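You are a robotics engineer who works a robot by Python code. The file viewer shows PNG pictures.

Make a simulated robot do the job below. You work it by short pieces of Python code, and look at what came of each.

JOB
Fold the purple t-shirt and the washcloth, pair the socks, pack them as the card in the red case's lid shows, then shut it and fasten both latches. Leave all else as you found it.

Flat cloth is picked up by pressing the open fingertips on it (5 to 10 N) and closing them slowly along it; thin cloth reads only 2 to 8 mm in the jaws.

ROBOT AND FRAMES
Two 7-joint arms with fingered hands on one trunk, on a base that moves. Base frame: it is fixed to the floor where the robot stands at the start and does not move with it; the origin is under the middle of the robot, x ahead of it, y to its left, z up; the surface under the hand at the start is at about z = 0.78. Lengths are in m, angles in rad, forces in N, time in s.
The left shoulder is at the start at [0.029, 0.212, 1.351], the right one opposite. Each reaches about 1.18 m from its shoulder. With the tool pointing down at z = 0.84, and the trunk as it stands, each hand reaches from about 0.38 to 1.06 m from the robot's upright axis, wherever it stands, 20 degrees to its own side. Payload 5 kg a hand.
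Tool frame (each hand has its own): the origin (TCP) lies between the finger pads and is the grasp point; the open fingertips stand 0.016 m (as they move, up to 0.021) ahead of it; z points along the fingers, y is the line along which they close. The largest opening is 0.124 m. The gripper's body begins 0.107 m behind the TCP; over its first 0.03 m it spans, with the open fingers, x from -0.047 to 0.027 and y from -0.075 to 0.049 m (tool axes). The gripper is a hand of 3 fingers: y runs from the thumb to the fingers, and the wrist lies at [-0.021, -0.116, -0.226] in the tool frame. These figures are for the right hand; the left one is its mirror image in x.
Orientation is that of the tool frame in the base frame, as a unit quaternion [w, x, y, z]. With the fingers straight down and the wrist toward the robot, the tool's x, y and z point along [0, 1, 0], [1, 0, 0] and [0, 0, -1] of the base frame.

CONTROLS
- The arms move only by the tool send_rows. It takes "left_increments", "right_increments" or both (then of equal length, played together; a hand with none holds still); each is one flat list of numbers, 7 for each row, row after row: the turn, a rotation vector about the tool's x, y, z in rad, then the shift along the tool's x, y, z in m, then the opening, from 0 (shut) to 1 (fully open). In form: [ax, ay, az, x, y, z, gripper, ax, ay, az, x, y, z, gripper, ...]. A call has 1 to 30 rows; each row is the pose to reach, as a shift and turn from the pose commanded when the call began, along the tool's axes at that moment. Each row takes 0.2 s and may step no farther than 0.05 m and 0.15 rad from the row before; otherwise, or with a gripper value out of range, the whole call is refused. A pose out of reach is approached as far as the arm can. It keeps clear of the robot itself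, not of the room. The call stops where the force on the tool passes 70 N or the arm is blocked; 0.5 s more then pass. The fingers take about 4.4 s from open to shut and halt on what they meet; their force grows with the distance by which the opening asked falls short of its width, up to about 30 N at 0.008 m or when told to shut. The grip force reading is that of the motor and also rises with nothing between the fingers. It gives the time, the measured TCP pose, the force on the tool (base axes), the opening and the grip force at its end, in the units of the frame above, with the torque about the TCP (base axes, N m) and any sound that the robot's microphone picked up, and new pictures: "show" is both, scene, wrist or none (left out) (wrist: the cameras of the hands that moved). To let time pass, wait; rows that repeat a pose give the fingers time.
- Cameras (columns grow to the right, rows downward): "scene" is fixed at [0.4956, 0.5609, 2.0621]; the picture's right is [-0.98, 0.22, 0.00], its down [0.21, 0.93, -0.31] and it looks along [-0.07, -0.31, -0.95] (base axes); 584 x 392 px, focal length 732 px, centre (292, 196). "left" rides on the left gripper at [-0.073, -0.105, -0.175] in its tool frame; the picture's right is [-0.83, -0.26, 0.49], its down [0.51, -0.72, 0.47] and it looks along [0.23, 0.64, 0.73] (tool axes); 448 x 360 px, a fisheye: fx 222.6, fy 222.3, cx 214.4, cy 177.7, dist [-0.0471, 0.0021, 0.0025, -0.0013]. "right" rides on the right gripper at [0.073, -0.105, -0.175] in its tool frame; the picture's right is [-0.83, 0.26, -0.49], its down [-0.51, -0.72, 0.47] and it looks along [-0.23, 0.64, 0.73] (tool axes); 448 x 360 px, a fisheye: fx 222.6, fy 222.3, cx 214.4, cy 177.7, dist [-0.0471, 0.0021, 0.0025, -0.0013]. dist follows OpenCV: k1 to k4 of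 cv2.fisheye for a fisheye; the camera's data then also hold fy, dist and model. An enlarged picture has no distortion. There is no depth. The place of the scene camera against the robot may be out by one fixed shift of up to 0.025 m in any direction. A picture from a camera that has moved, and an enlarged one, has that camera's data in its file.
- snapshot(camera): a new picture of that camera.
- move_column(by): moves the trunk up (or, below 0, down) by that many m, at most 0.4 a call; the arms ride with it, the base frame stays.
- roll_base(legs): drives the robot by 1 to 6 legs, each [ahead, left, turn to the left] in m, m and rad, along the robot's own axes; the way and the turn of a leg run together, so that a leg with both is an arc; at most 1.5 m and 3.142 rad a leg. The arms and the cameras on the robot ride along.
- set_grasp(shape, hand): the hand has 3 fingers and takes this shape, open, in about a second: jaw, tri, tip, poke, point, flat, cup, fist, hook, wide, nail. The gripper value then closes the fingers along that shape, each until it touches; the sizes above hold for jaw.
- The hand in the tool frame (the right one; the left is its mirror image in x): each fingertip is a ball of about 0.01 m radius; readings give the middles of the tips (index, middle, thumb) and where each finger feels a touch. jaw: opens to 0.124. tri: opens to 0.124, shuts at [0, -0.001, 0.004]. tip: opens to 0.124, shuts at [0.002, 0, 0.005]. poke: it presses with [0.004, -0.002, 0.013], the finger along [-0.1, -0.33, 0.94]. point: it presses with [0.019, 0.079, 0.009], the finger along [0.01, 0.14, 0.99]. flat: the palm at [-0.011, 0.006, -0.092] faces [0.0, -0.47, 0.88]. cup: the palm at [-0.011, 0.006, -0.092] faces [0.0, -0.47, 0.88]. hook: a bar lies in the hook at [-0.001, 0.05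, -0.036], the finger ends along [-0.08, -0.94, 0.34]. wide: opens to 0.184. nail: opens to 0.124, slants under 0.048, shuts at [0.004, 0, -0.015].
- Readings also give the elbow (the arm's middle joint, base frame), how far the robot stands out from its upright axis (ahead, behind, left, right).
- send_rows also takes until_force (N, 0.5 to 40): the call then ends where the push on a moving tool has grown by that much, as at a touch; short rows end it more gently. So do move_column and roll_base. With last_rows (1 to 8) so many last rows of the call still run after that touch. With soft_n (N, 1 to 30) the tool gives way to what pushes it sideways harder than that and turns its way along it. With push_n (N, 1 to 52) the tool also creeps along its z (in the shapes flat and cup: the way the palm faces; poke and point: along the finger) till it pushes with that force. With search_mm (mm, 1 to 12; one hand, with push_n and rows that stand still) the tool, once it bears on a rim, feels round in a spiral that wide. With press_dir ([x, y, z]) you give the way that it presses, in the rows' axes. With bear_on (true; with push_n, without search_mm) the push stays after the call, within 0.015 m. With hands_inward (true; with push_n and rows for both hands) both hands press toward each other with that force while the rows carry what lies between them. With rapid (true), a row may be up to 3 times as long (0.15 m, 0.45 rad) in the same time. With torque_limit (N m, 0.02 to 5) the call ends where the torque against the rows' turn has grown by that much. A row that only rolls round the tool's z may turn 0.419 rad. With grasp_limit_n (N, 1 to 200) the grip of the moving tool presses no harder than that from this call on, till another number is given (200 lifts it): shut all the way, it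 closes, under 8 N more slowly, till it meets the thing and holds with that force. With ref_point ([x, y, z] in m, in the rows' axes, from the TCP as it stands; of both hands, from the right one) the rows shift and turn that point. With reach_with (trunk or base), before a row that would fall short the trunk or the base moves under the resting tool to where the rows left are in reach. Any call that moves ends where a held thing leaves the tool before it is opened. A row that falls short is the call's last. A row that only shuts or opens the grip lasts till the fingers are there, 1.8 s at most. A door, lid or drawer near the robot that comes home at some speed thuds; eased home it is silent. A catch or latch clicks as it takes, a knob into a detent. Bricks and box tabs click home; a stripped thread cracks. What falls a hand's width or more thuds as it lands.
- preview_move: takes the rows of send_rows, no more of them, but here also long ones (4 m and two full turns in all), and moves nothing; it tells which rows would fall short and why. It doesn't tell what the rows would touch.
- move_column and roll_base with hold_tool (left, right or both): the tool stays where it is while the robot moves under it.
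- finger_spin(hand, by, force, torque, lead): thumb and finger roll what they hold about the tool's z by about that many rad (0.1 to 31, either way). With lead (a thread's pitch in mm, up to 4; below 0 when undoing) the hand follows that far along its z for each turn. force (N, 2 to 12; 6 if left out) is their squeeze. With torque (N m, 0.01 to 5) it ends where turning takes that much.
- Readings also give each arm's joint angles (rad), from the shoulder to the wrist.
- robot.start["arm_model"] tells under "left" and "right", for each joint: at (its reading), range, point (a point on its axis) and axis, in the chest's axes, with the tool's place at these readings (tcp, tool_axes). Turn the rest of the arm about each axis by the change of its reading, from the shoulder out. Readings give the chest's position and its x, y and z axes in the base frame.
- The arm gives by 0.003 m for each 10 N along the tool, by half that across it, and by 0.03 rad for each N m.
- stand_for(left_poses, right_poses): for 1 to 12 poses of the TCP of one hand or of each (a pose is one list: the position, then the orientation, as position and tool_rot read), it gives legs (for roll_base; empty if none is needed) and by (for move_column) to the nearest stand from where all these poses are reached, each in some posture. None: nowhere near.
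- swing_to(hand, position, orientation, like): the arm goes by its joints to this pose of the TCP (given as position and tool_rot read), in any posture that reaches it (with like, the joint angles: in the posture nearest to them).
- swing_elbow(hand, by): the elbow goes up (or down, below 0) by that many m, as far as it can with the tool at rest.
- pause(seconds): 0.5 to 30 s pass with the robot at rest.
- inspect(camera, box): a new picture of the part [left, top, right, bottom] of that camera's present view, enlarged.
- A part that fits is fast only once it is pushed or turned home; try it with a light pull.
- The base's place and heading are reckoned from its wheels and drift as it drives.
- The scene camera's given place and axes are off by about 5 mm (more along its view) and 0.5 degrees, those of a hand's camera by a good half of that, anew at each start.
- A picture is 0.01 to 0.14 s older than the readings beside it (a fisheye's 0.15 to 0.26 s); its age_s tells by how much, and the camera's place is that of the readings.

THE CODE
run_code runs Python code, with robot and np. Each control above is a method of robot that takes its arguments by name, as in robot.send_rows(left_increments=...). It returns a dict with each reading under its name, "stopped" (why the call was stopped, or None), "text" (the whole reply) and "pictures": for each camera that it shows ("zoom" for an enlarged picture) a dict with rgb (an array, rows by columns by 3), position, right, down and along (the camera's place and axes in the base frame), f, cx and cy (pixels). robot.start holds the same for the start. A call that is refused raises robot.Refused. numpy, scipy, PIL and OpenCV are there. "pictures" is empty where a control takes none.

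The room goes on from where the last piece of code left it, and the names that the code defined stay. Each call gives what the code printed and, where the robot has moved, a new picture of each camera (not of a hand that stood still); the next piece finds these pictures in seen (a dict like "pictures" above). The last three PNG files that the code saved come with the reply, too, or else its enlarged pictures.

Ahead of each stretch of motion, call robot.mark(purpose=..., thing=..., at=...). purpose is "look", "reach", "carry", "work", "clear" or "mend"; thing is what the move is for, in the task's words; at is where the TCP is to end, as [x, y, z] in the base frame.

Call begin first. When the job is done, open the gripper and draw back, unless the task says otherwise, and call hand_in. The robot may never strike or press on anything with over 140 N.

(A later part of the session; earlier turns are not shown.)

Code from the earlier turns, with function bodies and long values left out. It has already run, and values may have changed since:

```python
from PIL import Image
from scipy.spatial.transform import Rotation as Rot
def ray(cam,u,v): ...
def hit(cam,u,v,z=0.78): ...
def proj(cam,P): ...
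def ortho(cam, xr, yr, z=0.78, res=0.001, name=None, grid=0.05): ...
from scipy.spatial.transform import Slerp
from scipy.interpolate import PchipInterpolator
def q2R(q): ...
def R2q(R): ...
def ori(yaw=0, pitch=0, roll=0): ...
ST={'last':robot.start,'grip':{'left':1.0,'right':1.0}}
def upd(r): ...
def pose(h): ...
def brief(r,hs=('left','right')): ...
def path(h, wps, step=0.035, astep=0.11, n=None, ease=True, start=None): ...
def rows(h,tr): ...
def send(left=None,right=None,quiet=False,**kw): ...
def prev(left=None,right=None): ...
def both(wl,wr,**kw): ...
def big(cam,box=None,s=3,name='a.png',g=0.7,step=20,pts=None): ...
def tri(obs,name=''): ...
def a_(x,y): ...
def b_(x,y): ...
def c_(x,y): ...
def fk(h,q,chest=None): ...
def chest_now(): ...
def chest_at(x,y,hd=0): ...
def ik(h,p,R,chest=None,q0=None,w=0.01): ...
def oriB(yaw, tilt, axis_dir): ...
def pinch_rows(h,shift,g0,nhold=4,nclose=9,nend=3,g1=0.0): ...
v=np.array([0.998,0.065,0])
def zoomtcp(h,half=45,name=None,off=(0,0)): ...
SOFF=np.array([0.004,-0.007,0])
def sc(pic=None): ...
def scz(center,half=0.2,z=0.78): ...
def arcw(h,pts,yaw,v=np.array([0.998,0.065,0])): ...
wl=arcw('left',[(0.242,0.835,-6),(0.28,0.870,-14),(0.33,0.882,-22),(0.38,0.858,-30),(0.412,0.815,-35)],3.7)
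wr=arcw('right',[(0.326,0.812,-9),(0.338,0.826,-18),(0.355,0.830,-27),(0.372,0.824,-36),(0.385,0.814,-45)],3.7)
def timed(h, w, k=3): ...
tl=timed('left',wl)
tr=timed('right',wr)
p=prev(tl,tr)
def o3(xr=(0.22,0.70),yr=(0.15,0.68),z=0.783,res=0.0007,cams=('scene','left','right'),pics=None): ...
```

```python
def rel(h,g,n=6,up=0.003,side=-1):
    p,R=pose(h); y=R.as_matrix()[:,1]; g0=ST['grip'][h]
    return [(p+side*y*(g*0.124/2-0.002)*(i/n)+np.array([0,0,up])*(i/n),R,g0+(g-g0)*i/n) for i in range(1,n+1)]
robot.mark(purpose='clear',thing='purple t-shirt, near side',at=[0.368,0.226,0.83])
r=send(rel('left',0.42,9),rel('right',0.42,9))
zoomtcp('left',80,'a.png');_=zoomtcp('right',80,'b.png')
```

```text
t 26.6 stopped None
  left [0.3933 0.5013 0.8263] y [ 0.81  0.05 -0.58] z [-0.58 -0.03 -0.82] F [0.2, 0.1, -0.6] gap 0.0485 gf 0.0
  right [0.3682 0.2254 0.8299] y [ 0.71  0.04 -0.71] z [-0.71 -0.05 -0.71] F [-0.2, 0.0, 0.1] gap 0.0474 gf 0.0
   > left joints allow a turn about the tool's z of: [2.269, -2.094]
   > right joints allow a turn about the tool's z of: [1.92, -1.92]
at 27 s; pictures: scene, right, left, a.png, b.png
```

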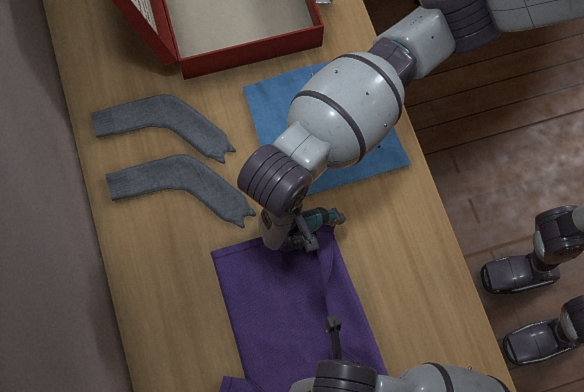

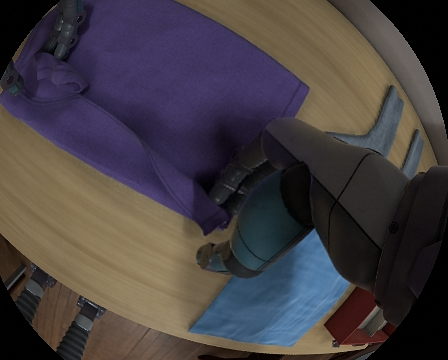

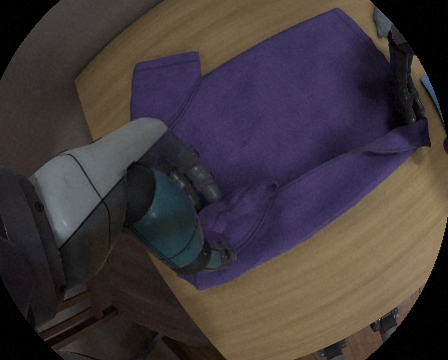

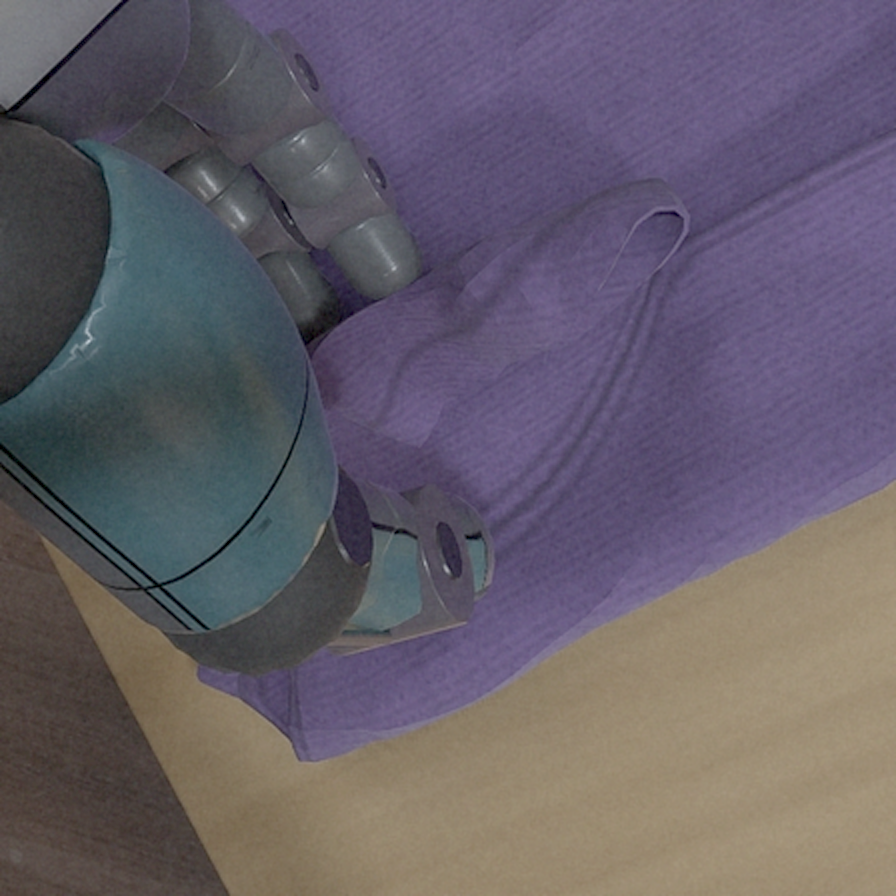

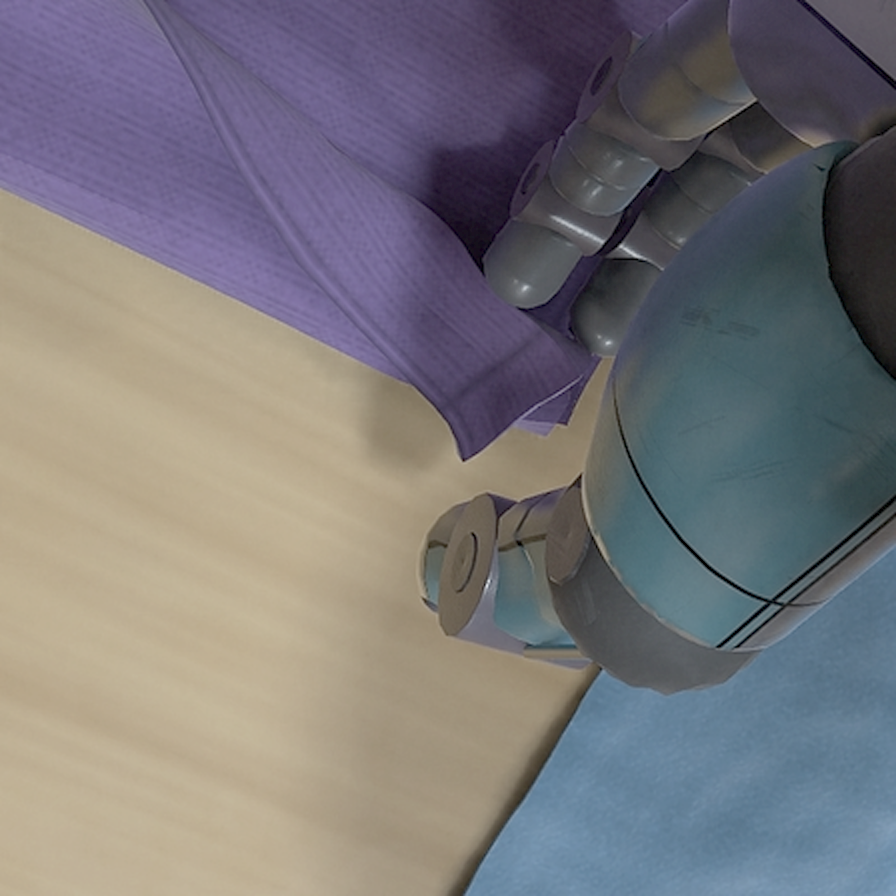

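```python
zl=robot.inspect(camera='left',box=[375,100,445,170])['pictures']['zoom']
zr=robot.inspect(camera='right',box=[10,35,100,125])['pictures']['zoom']
big(zl,s=2,name='a.png',g=0.5,step=50);big(zr,s=2,name='b.png',g=0.5,step=50)
zs=scz((0.38,0.3),0.1); _=big(zs,s=2,name='c.png',g=0.6,step=50)
zL=zoomtcp('left',80); zR=zoomtcp('right',80)
```

```text
at 27 s; pictures: a.png, b.png, c.png
```

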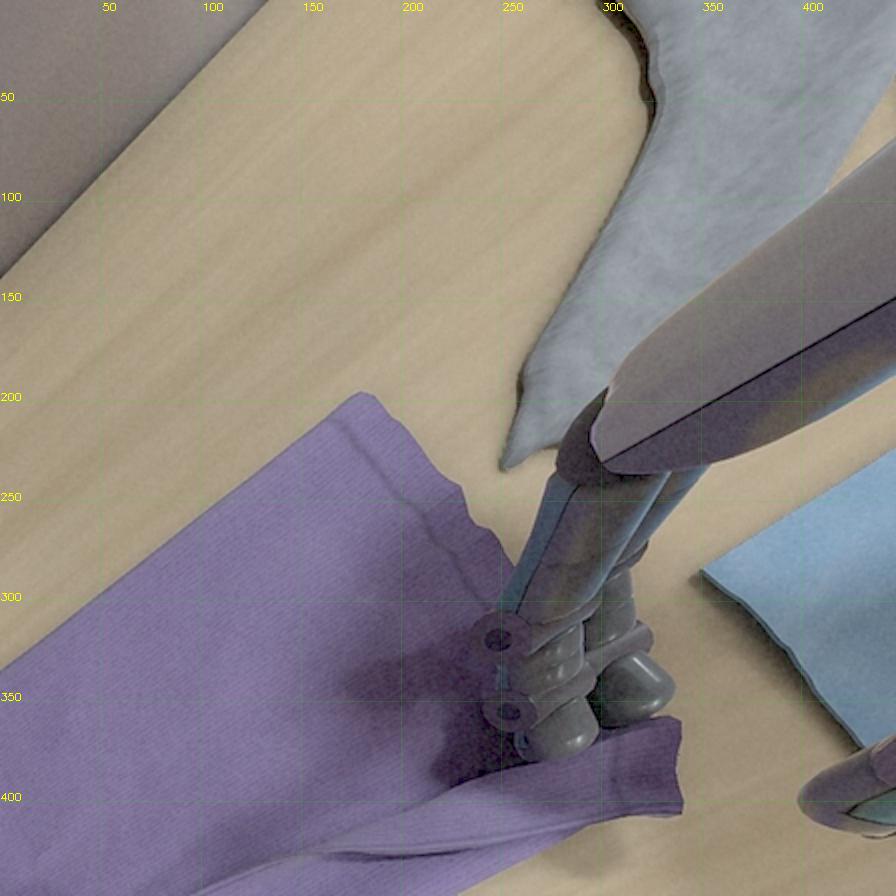

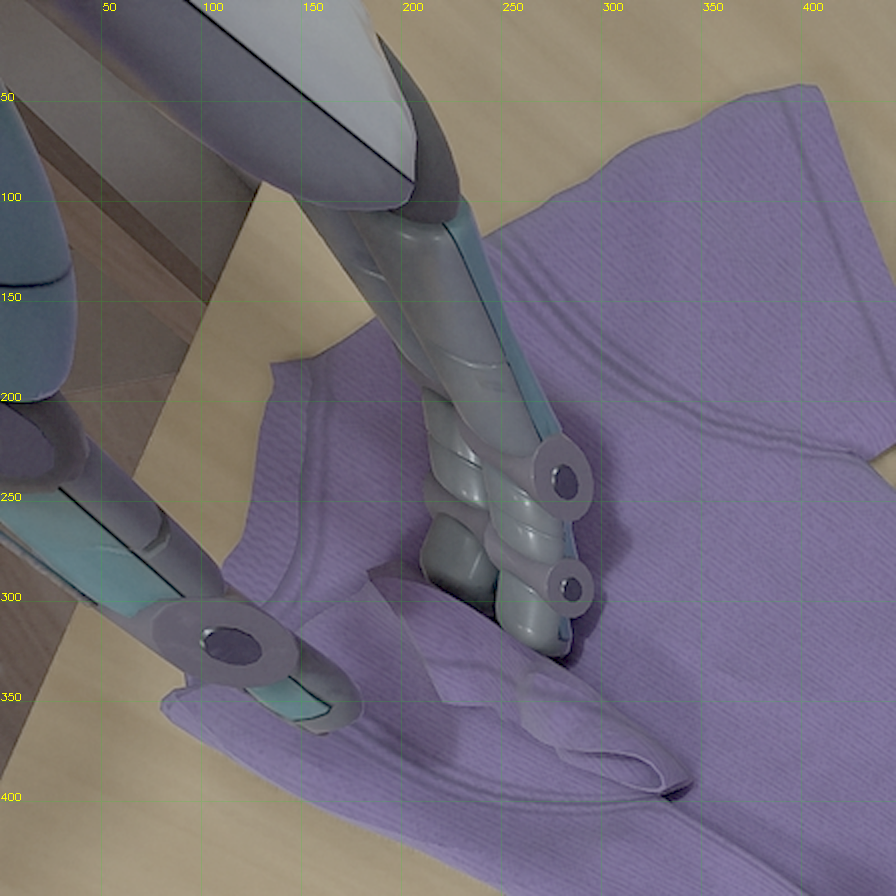

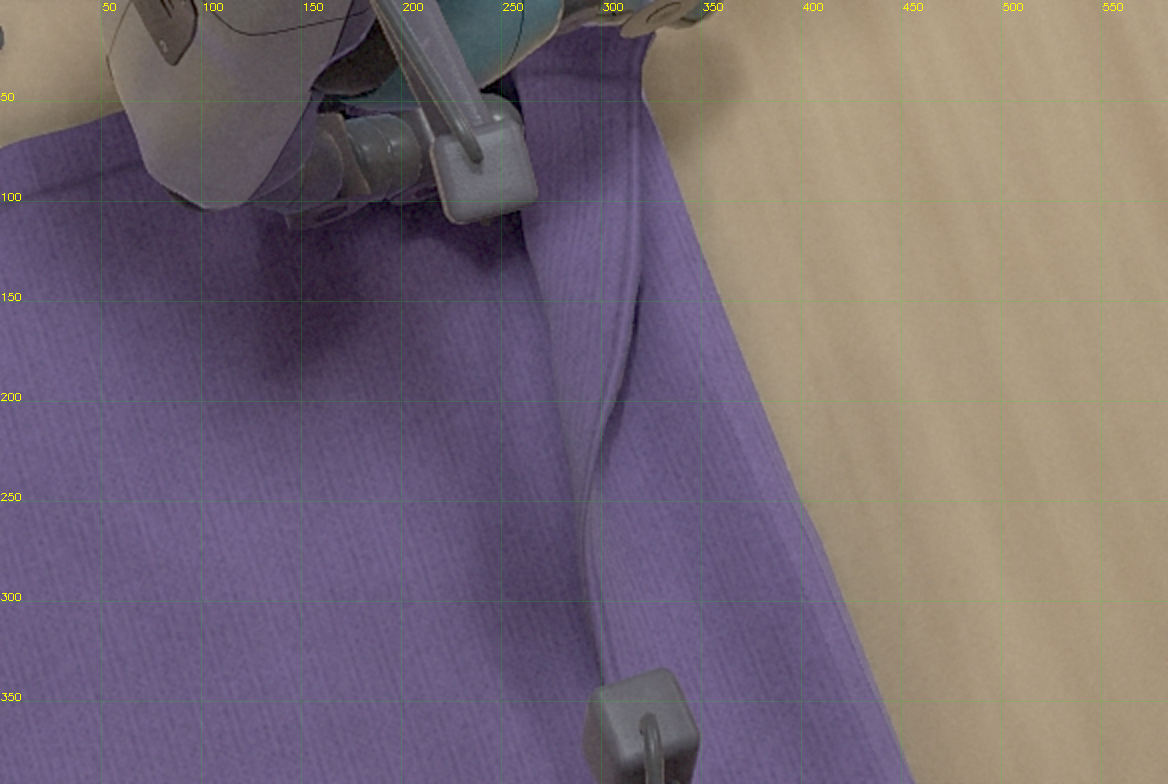

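```python
def z2(cam,x,y,s=2): return (cam,x/s-0.5,y/s-0.5)
tri([z2(zl,683,812),z2(zR,466,460)],'hem tail tip')
tri([z2(zr,443,702),z2(zL,425,443)],'sleeve tip')
tri([z2(zr,662,796),z2(zL,665,262)],'armpit')
tri([z2(zr,690,787),z2(zL,688,215)],'sleeve low corner')
tri([z2(zr,368,578),z2(zL,313,365)],'crest top')
for h in ('left','right'):
    p,R=pose(h); print(h,[p+R.apply(t) for t in ST['last'][h+'_fingertips']])
```

```text
hem tail tip [0.3411 0.2132 0.796 ] [0.7 0.7]
sleeve tip [0.375  0.5103 0.7855] [0.5 0.5]
armpit [0.3905 0.4389 0.7739] [2. 2.]
sleeve low corner [0.4    0.4288 0.78  ] [3.3 3.3]
crest top [0.403  0.515  0.8172] [2. 2.]
left [array([0.4196, 0.495 , 0.8023]), array([0.4178, 0.5191, 0.8021]), array([0.3616, 0.4988, 0.8439])]
right [array([0.3886, 0.234 , 0.8018]), array([0.3902, 0.2109, 0.8014]), array([0.34  , 0.2241, 0.8523])]
at 27 s; pictures: none, as the robot has not moved
```

```python
def byfinger(h,idx,pts,tip=None):
    t=np.array(ST['last'][h+'_fingertips'][idx]) if tip is None else np.array(tip)
    return [(np.array(p)-R.apply(t),R,None) for p,R in pts]
wr=byfinger('right',2,[([0.322,0.220,0.825],ori(3.7,-20)),([0.324,0.220,0.7955],ori(3.7,3)),([0.345,0.221,0.805],ori(3.7,6)),([0.385,0.224,0.809],ori(3.7,6)),([0.44,0.227,0.803],ori(3.7,6))])
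wl=byfinger('left',2,[([0.350,0.502,0.828],ori(3.7,-15)),([0.352,0.504,0.806],ori(3.7,3)),([0.375,0.504,0.804],ori(3.7,6)),([0.42,0.503,0.805],ori(3.7,6)),([0.475,0.503,0.804],ori(3.7,6))])
k=[4,4,3,4,5]
tl=timed('left',wl,k);tr=timed('right',wr,k)
p=prev(tl,tr)
if 'every row' in p['text']:
    robot.mark(purpose='work',thing='purple t-shirt, smooth the folded side flat',at=list(wr[-1][0]))
    r=send(tl,tr)
```

```text
every row is in reach
left fingertips at the last pose, as now bent (base frame): [[0.546, 0.501, 0.81], [0.545, 0.525, 0.81], [0.475, 0.504, 0.804]]
right fingertips at the last pose, as now bent (base frame): [[0.51, 0.24, 0.81], [0.513, 0.216, 0.81], [0.44, 0.227, 0.803]]
t 31.3 stopped None
  left [0.5099 0.5066 0.8118] y [0.99 0.07 0.1 ] z [ 0.1   0.01 -1.  ] F [0.0, 0.0, 0.0] gap 0.0511 gf 0.1
  right [0.4757 0.2297 0.8115] y [0.99 0.07 0.1 ] z [ 0.1   0.01 -1.  ] F [-0.2, 0.0, -0.2] gap 0.0496 gf 0.0
   > left joints allow a turn about the tool's z of: [3.665, -3.142]
   > right joints allow a turn about the tool's z of: [2.443, -3.665]
at 31 s; pictures: scene, right, left
```

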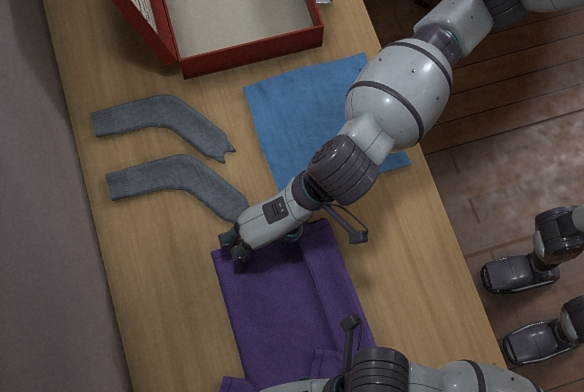

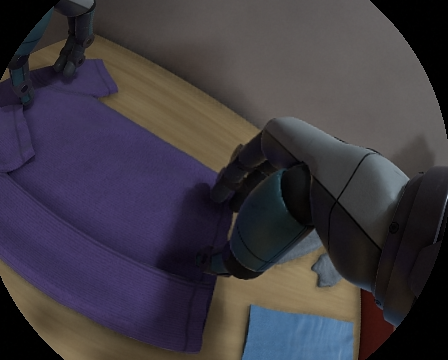

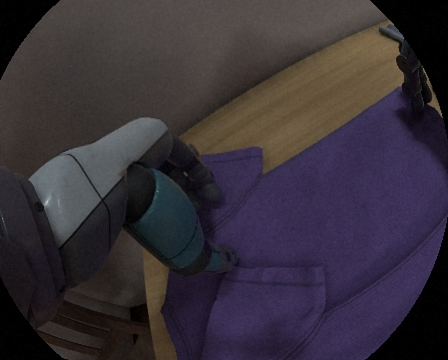

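```python
o3(z=0.781)
```

```text
at 31 s; pictures: a.png, b.png, c.png
```

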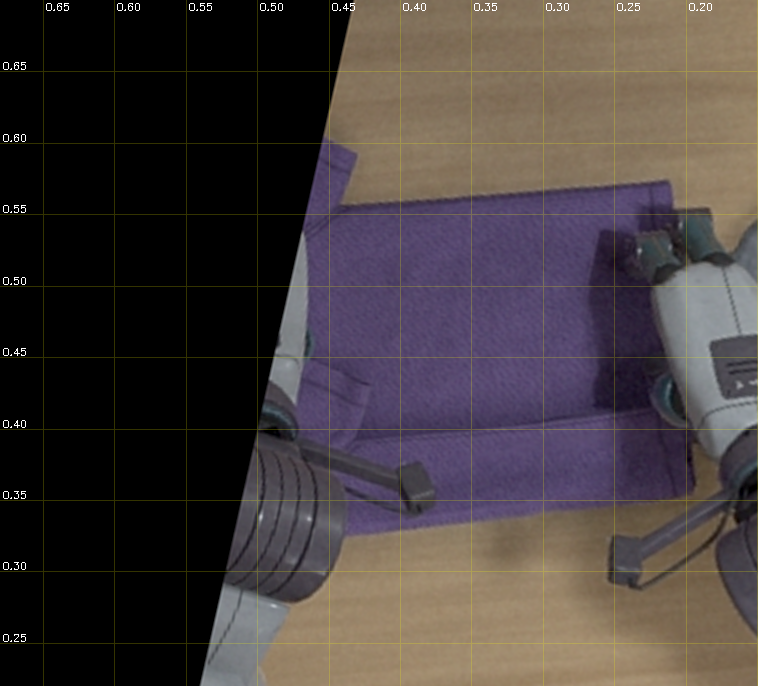

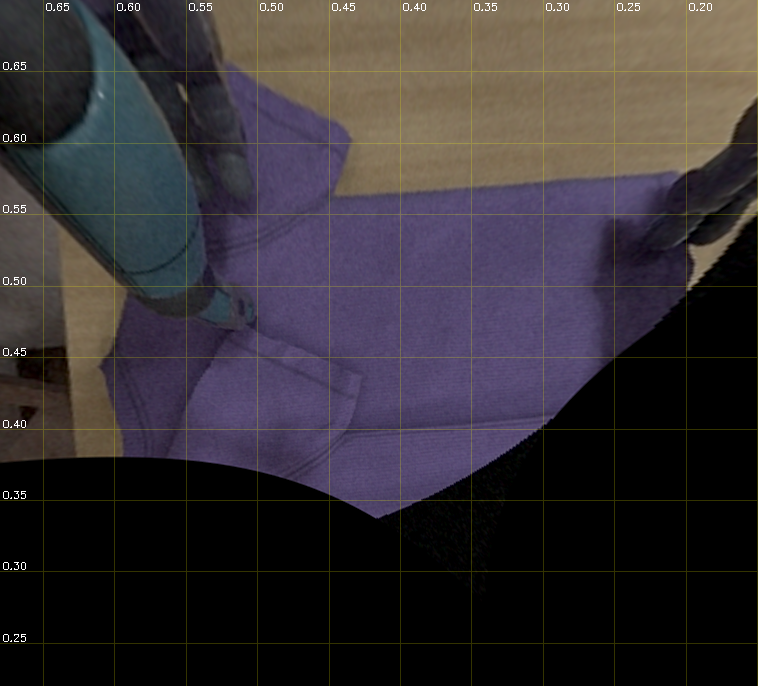

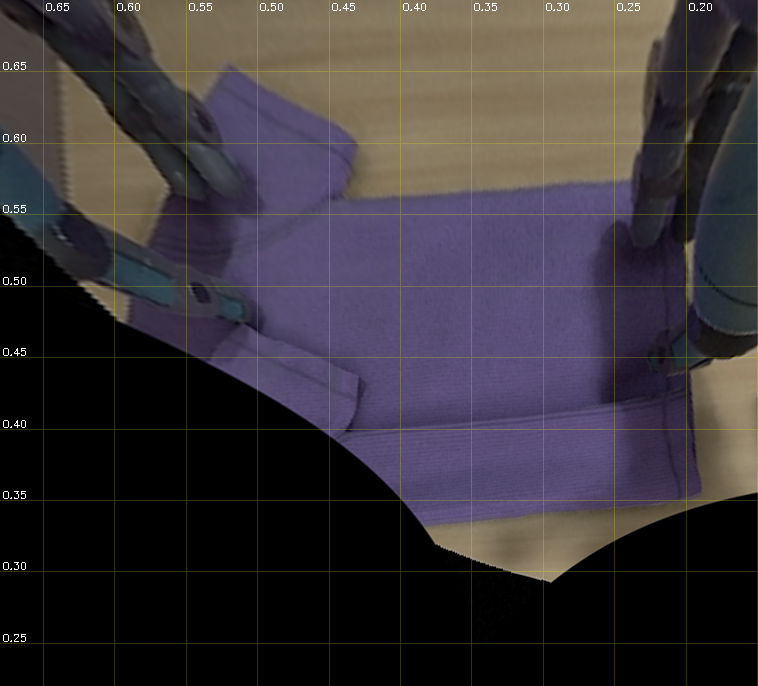

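```python
def pinch_rows(h,shift,g0,nhold=5,nclose=8,nend=3,g1=0.0,lead=1.0):
    p,R=pose(h); tr=[(p,R,g0)]*nhold
    for i in range(1,nclose+2):
        a=min(1,i/nclose); b=np.clip((i-lead)/nclose,0,1)
        tr.append((p+np.array(shift)*a,R,g0+(g1-g0)*b))
    tr+= [tr[-1]]*(nend-1)
    return tr
robot.mark(purpose='reach',thing='purple t-shirt, far sleeve and hem corner',at=[0.545,0.238,0.797])
tl=timed('left',[([0.57,0.507,0.822],ori(3.7,2),0.26),([0.603,0.508,0.805],ori(3.7),0.21)],[4,4])
tr=timed('right',[([0.52,0.235,0.818],ori(3.7,2),0.26),([0.545,0.238,0.802],ori(3.7),0.21)],[4,4])
r=send(tl,tr)
r=send(pinch_rows('left',-v*0.015,0.21),pinch_rows('right',-v*0.015,0.21),push_n=7)
print(r['left_fingertips'],r['right_fingertips'])
zoomtcp('left',70,'a.png');zoomtcp('right',70,'b.png')
_=ortho(sc(robot.snapshot(camera='scene')['pictures']['scene']),(0.22,0.70),(0.15,0.68),z=0.781,res=0.0007,name='c.png')
```

```text
t 33.3 stopped None
  left [0.6034 0.5081 0.8052] y [1.   0.07 0.01] z [ 0.01  0.   -1.  ] F [0.2, 0.0, 0.4] gap 0.0259 gf 0.0
  right [0.5448 0.2379 0.8028] y [1.   0.06 0.01] z [ 0.01  0.   -1.  ] F [-0.1, -0.2, -0.1] gap 0.0278 gf 0.0
   > left joints allow a turn about the tool's z of: [1.745, -1.745]
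   > right joints allow a turn about the tool's z of: [2.443, -2.269]
t 37.1 stopped None
  left [0.5879 0.5074 0.8005] y [1.   0.07 0.01] z [ 0.01  0.   -1.  ] F [0.7, 1.6, 7.5] gap 0.0037 gf 30.3
  right [0.5292 0.2382 0.7958] y [1.   0.06 0.01] z [ 0.01  0.01 -1.  ] F [0.3, 1.5, 7.3] gap 0.0048 gf 29.7
   > left_mean force: [1.16, -0.42, 8.7]
   > right_mean force: [1.54, 0.02, 8.15]
   > right_touch: [[0.0128, 0.0139, 0.0164], -, -]
   > left joints allow a turn about the tool's z of: [1.745, -1.92]
   > right joints allow a turn about the tool's z of: [2.618, -2.443]
[[-0.0085, 0.0125, 0.0054], [0.015, 0.0059, 0.0012], [0.0022, -0.0029, 0.0008]] [[0.0073, 0.0134, 0.005], [-0.0148, 0.0065, 0.0019], [0.0013, -0.004, 0.0007]]
at 37 s; pictures: scene, right, left, a.png, b.png, c.png
```

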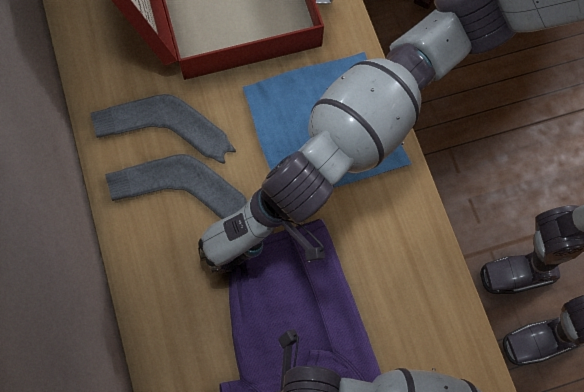

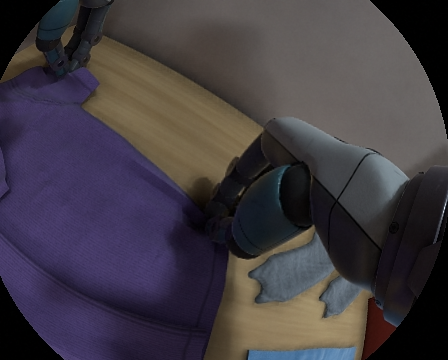

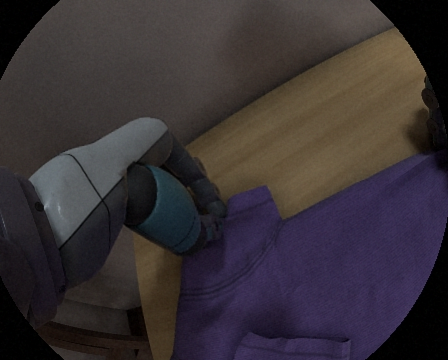

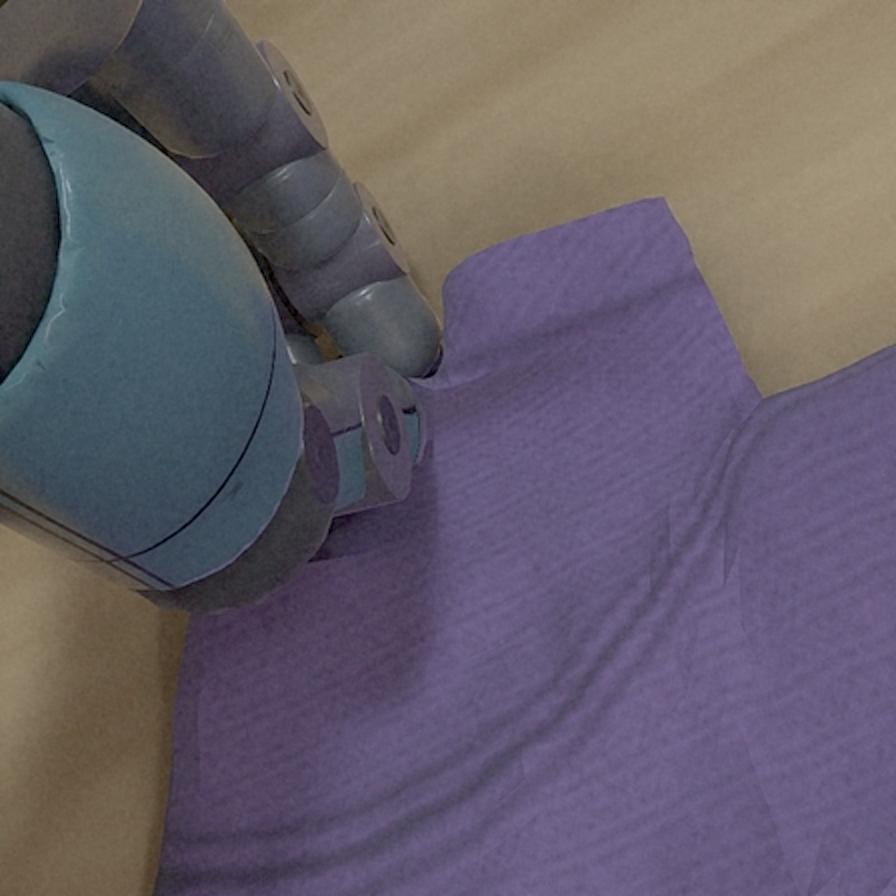

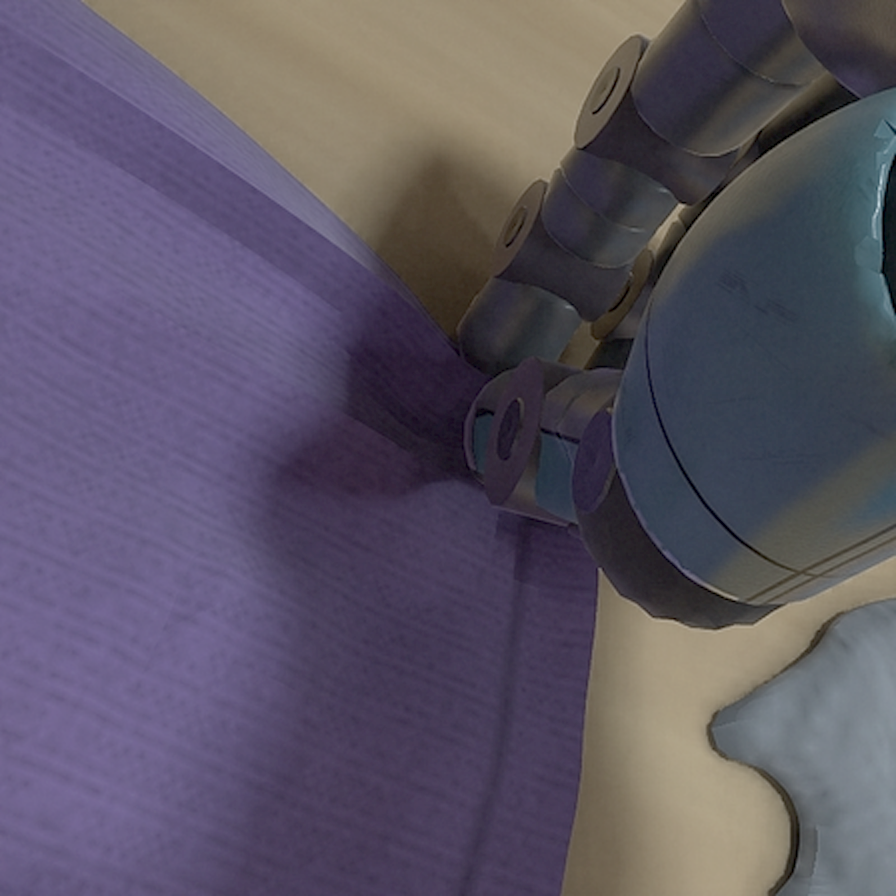

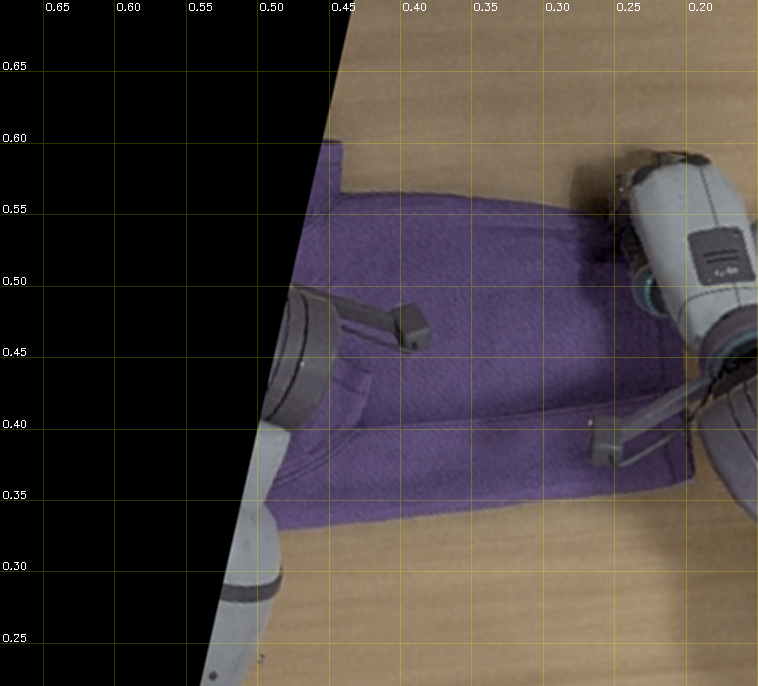

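```python
wl=arcw('left',[(0.578,0.840,5),(0.54,0.878,10),(0.485,0.892,15),(0.425,0.868,20),(0.388,0.824,25)],3.7)
wr=arcw('right',[(0.530,0.812,6),(0.524,0.824,12),(0.513,0.828,18),(0.50,0.823,24),(0.490,0.813,30)],3.7)
tl=timed('left',wl);tr=timed('right',wr)
p=prev(tl,tr)
if 'every row' in p['text']:
    robot.mark(purpose='work',thing='purple t-shirt, fold the far side and sleeve in',at=list(wr[-1][0]))
    r=send(tl,tr,show='both')
    o3(pics=r['pictures'])
```

```text
every row is in reach
left fingertips at the last pose, as now bent (base frame): [[0.401, 0.485, 0.822], [0.393, 0.51, 0.824], [0.386, 0.495, 0.821]]
right fingertips at the last pose, as now bent (base frame): [[0.504, 0.242, 0.811], [0.499, 0.22, 0.81], [0.488, 0.234, 0.806]]
t 40.8 stopped None
  left [0.3883 0.494  0.8228] y [0.91 0.06 0.41] z [ 0.41  0.02 -0.91] F [0.5, -0.3, -0.1] gap 0.0 gf 29.7
  right [0.4908 0.2345 0.81  ] y [0.87 0.06 0.49] z [ 0.49  0.03 -0.87] F [0.1, 0.6, -0.4] gap 0.0011 gf 29.6
   > left joints allow a turn about the tool's z of: [5.236, -2.443]
   > right joints allow a turn about the tool's z of: [1.571, -1.571]
at 41 s; pictures: scene, right, left, a.png, b.png, c.png
```

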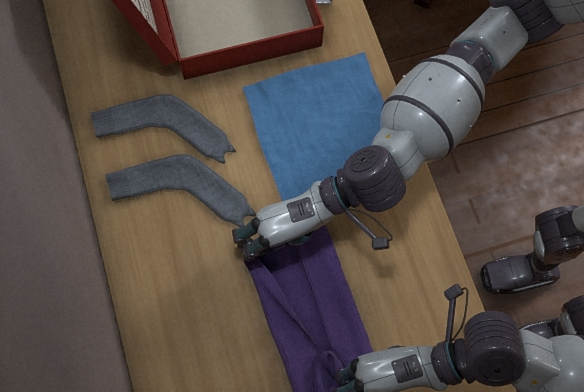

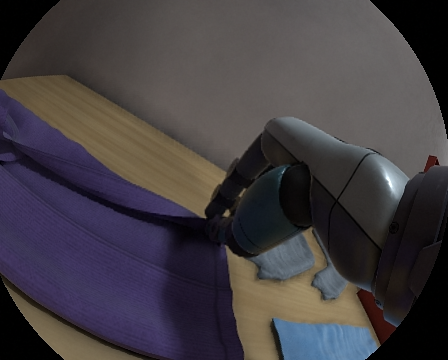

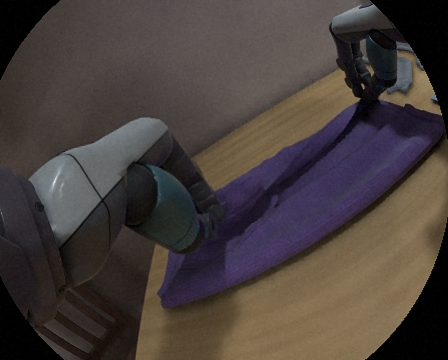

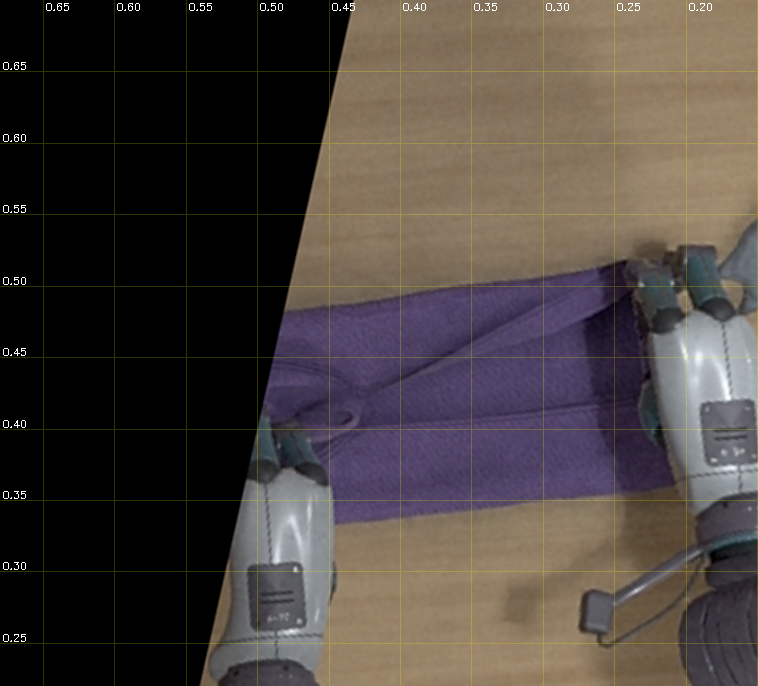

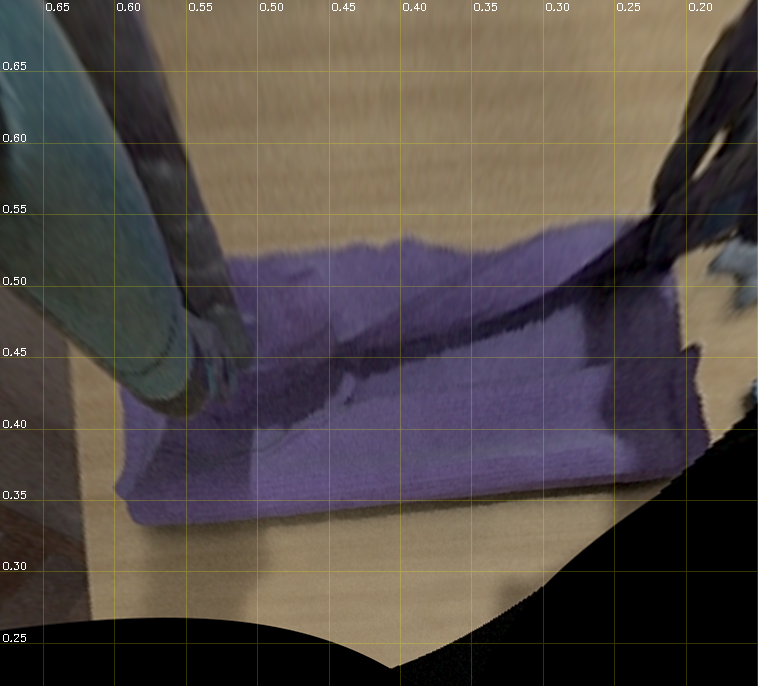

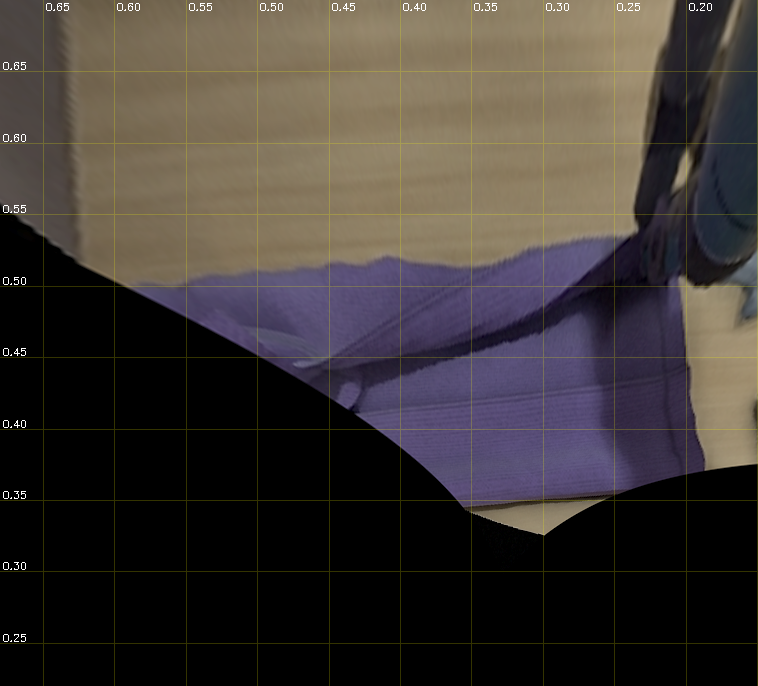

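```python
robot.mark(purpose='clear',thing='purple t-shirt, far side',at=[0.512,0.236,0.825])
r=send(rel('left',0.45,9,side=1,up=0.002),rel('right',0.45,9,side=1,up=0.002))
zl=robot.inspect(camera='left',box=[335,50,425,140])['pictures']['zoom']
zr=robot.inspect(camera='right',box=[0,90,90,180])['pictures']['zoom']
zL=zoomtcp('left',70); zR=zoomtcp('right',70)
def pair(a,b,name,g=0.55):
    A=big(a,s=1.5,name=name,g=g,step=50);B=big(b,s=1.5,name=name,g=g,step=50)
    h=max(A.shape[0],B.shape[0]); pad=lambda X:np.pad(X,((0,h-X.shape[0]),(0,0),(0,0)))
    Image.fromarray(np.hstack([pad(A),pad(B)])).save(name)
pair(zl,zR,'a.png');pair(zr,zL,'b.png')
_=ortho(sc(robot.snapshot(camera='scene')['pictures']['scene']),(0.3,0.60),(0.15,0.55),z=0.785,res=0.0005,name='c.png')
for h in ('left','right'):
    p,R=pose(h); print(h,[p+R.apply(t) for t in ST['last'][h+'_fingertips']])
```

```text
t 43.6 stopped None
  left [0.4122 0.496  0.8345] y [0.91 0.06 0.41] z [ 0.41  0.02 -0.91] F [-0.3, 0.2, 0.0] gap 0.0485 gf 0.1
  right [0.5131 0.2359 0.8239] y [0.87 0.06 0.49] z [ 0.49  0.03 -0.87] F [-0.1, -0.1, -0.6] gap 0.0492 gf 0.0
   > left joints allow a turn about the tool's z of: [5.061, -2.443]
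   > right joints allow a turn about the tool's z of: [1.571, -5.585]
left [array([0.4461, 0.4899, 0.8449]), array([0.4457, 0.5132, 0.8444]), array([0.3807, 0.4936, 0.8167])]
right [array([0.5457, 0.2473, 0.8379]), array([0.5477, 0.2222, 0.8372]), array([0.4822, 0.2338, 0.8021])]
at 44 s; pictures: scene, right, left, a.png, b.png, c.png
```

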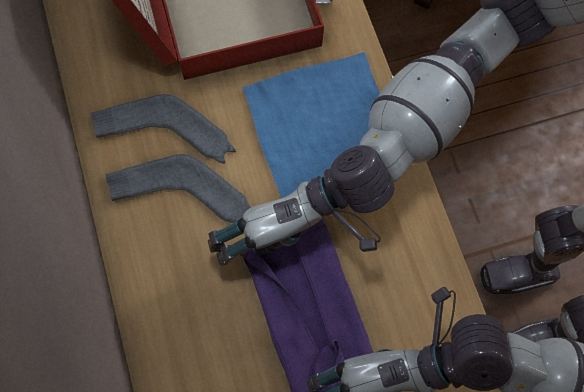

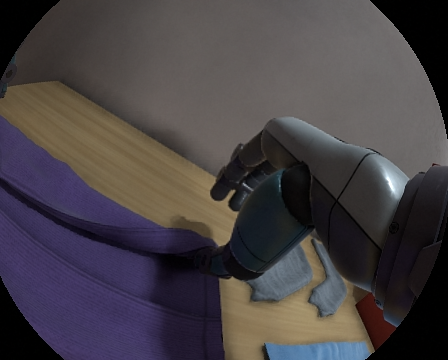

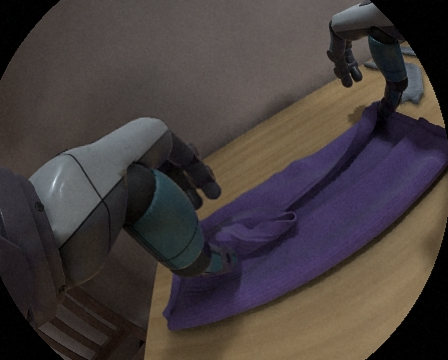

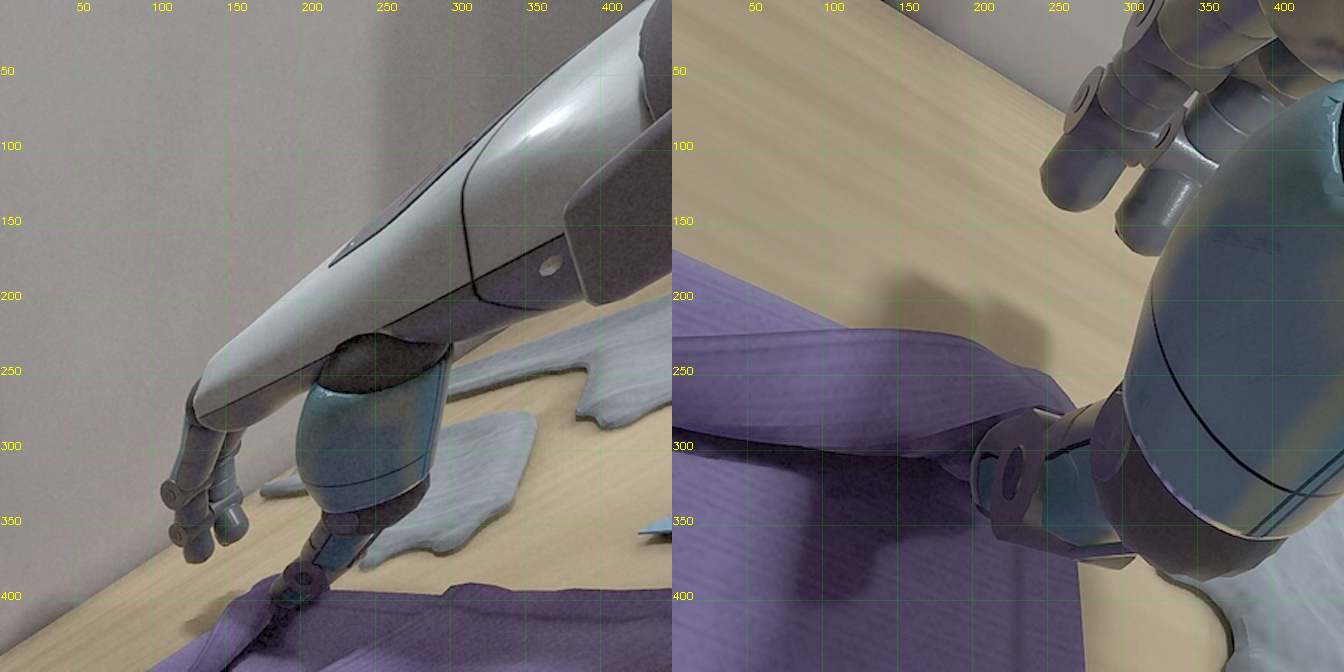

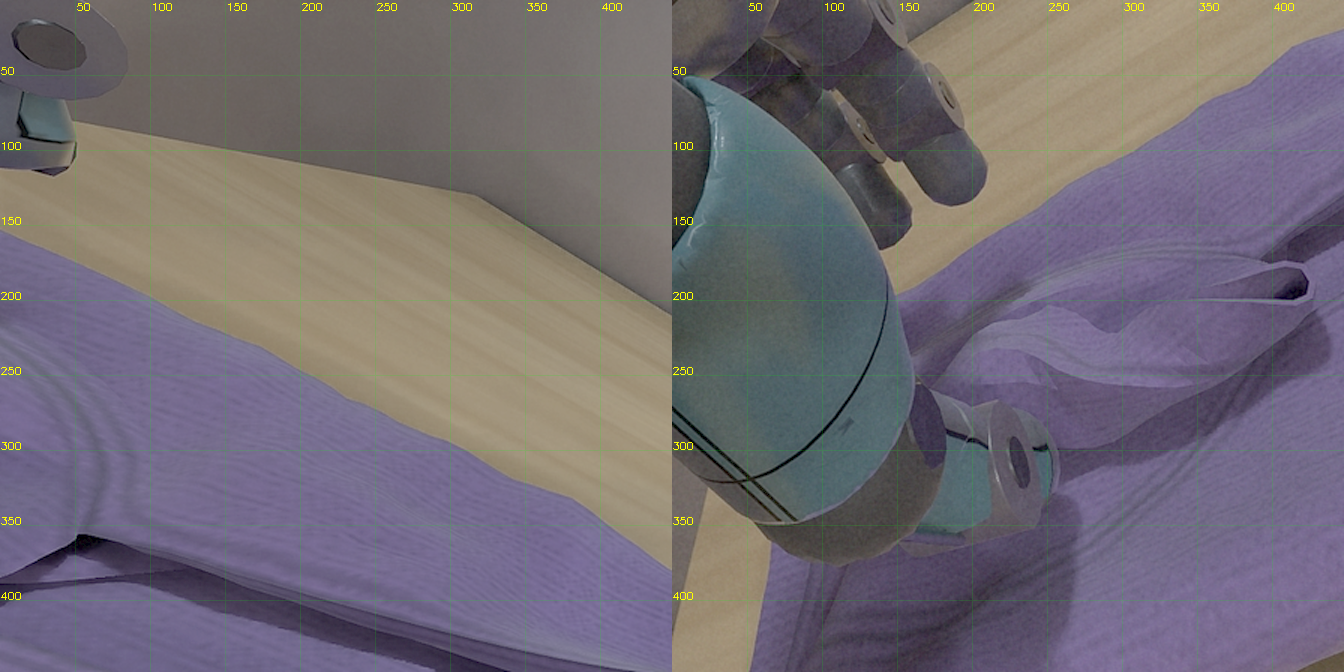

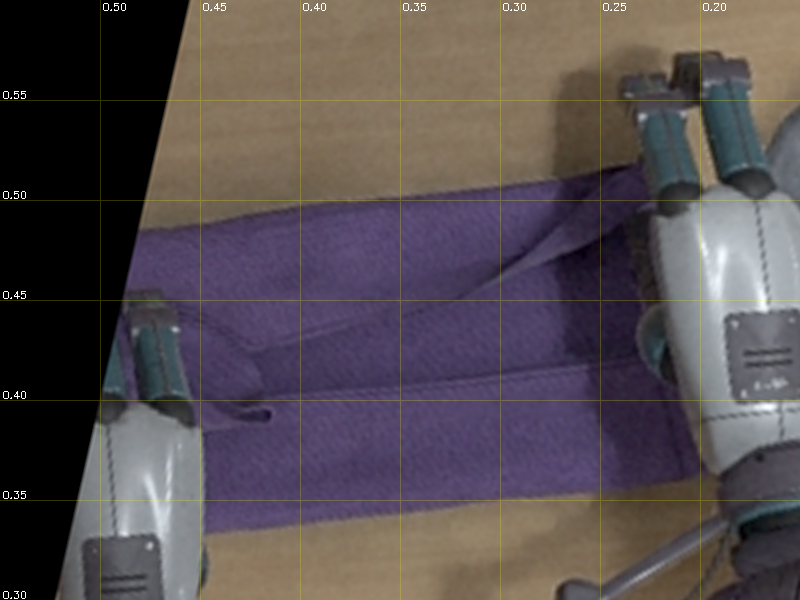

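```python
def midtip(h):
    f=np.array(ST['last'][h+'_fingertips']); return (f[0]+f[1])/2
wr=byfinger('right',0,[([0.550,0.236,0.818],ori(3.7,12)),([0.546,0.236,0.7965],ori(3.7,-5)),([0.524,0.235,0.804],ori(3.7,-8)),([0.485,0.232,0.808],ori(3.7,-8)),([0.43,0.229,0.804],ori(3.7,-8))],tip=midtip('right'))
wl=byfinger('left',0,[([0.446,0.498,0.828],ori(3.7,10)),([0.438,0.497,0.811],ori(3.7,-5)),([0.412,0.495,0.809],ori(3.7,-8)),([0.37,0.492,0.810],ori(3.7,-8)),([0.312,0.488,0.809],ori(3.7,-8))],tip=midtip('left'))
k=[3,4,3,4,5]
tl=timed('left',wl,k);tr=timed('right',wr,k)
p=prev(tl,tr)
if 'every row' in p['text']:
    robot.mark(purpose='work',thing='purple t-shirt, smooth the folded side flat',at=list(wr[-1][0]))
    r=send(tl,tr,show='both')
    o3(pics=r['pictures'])
```

```text
every row is in reach
left fingertips at the last pose, as now bent (base frame): [[0.314, 0.476, 0.809], [0.313, 0.5, 0.809], [0.239, 0.48, 0.82]]
right fingertips at the last pose, as now bent (base frame): [[0.43, 0.242, 0.803], [0.432, 0.217, 0.803], [0.357, 0.228, 0.814]]
t 48.5 stopped None
  left [0.2775 0.4824 0.8194] y [ 0.99  0.06 -0.14] z [-0.14 -0.01 -0.99] F [-0.3, -0.1, -0.3] gap 0.054 gf 0.0
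  right [0.3948 0.2303 0.8133] y [ 0.99  0.06 -0.13] z [-0.13 -0.01 -0.99] F [0.1, -0.3, 0.1] gap 0.0536 gf 0.1
   > left joints allow a turn about the tool's z of: [4.189, -1.571]
   > right joints allow a turn about the tool's z of: [1.047, -3.665]
at 49 s; pictures: scene, right, left, a.png, b.png, c.png
```

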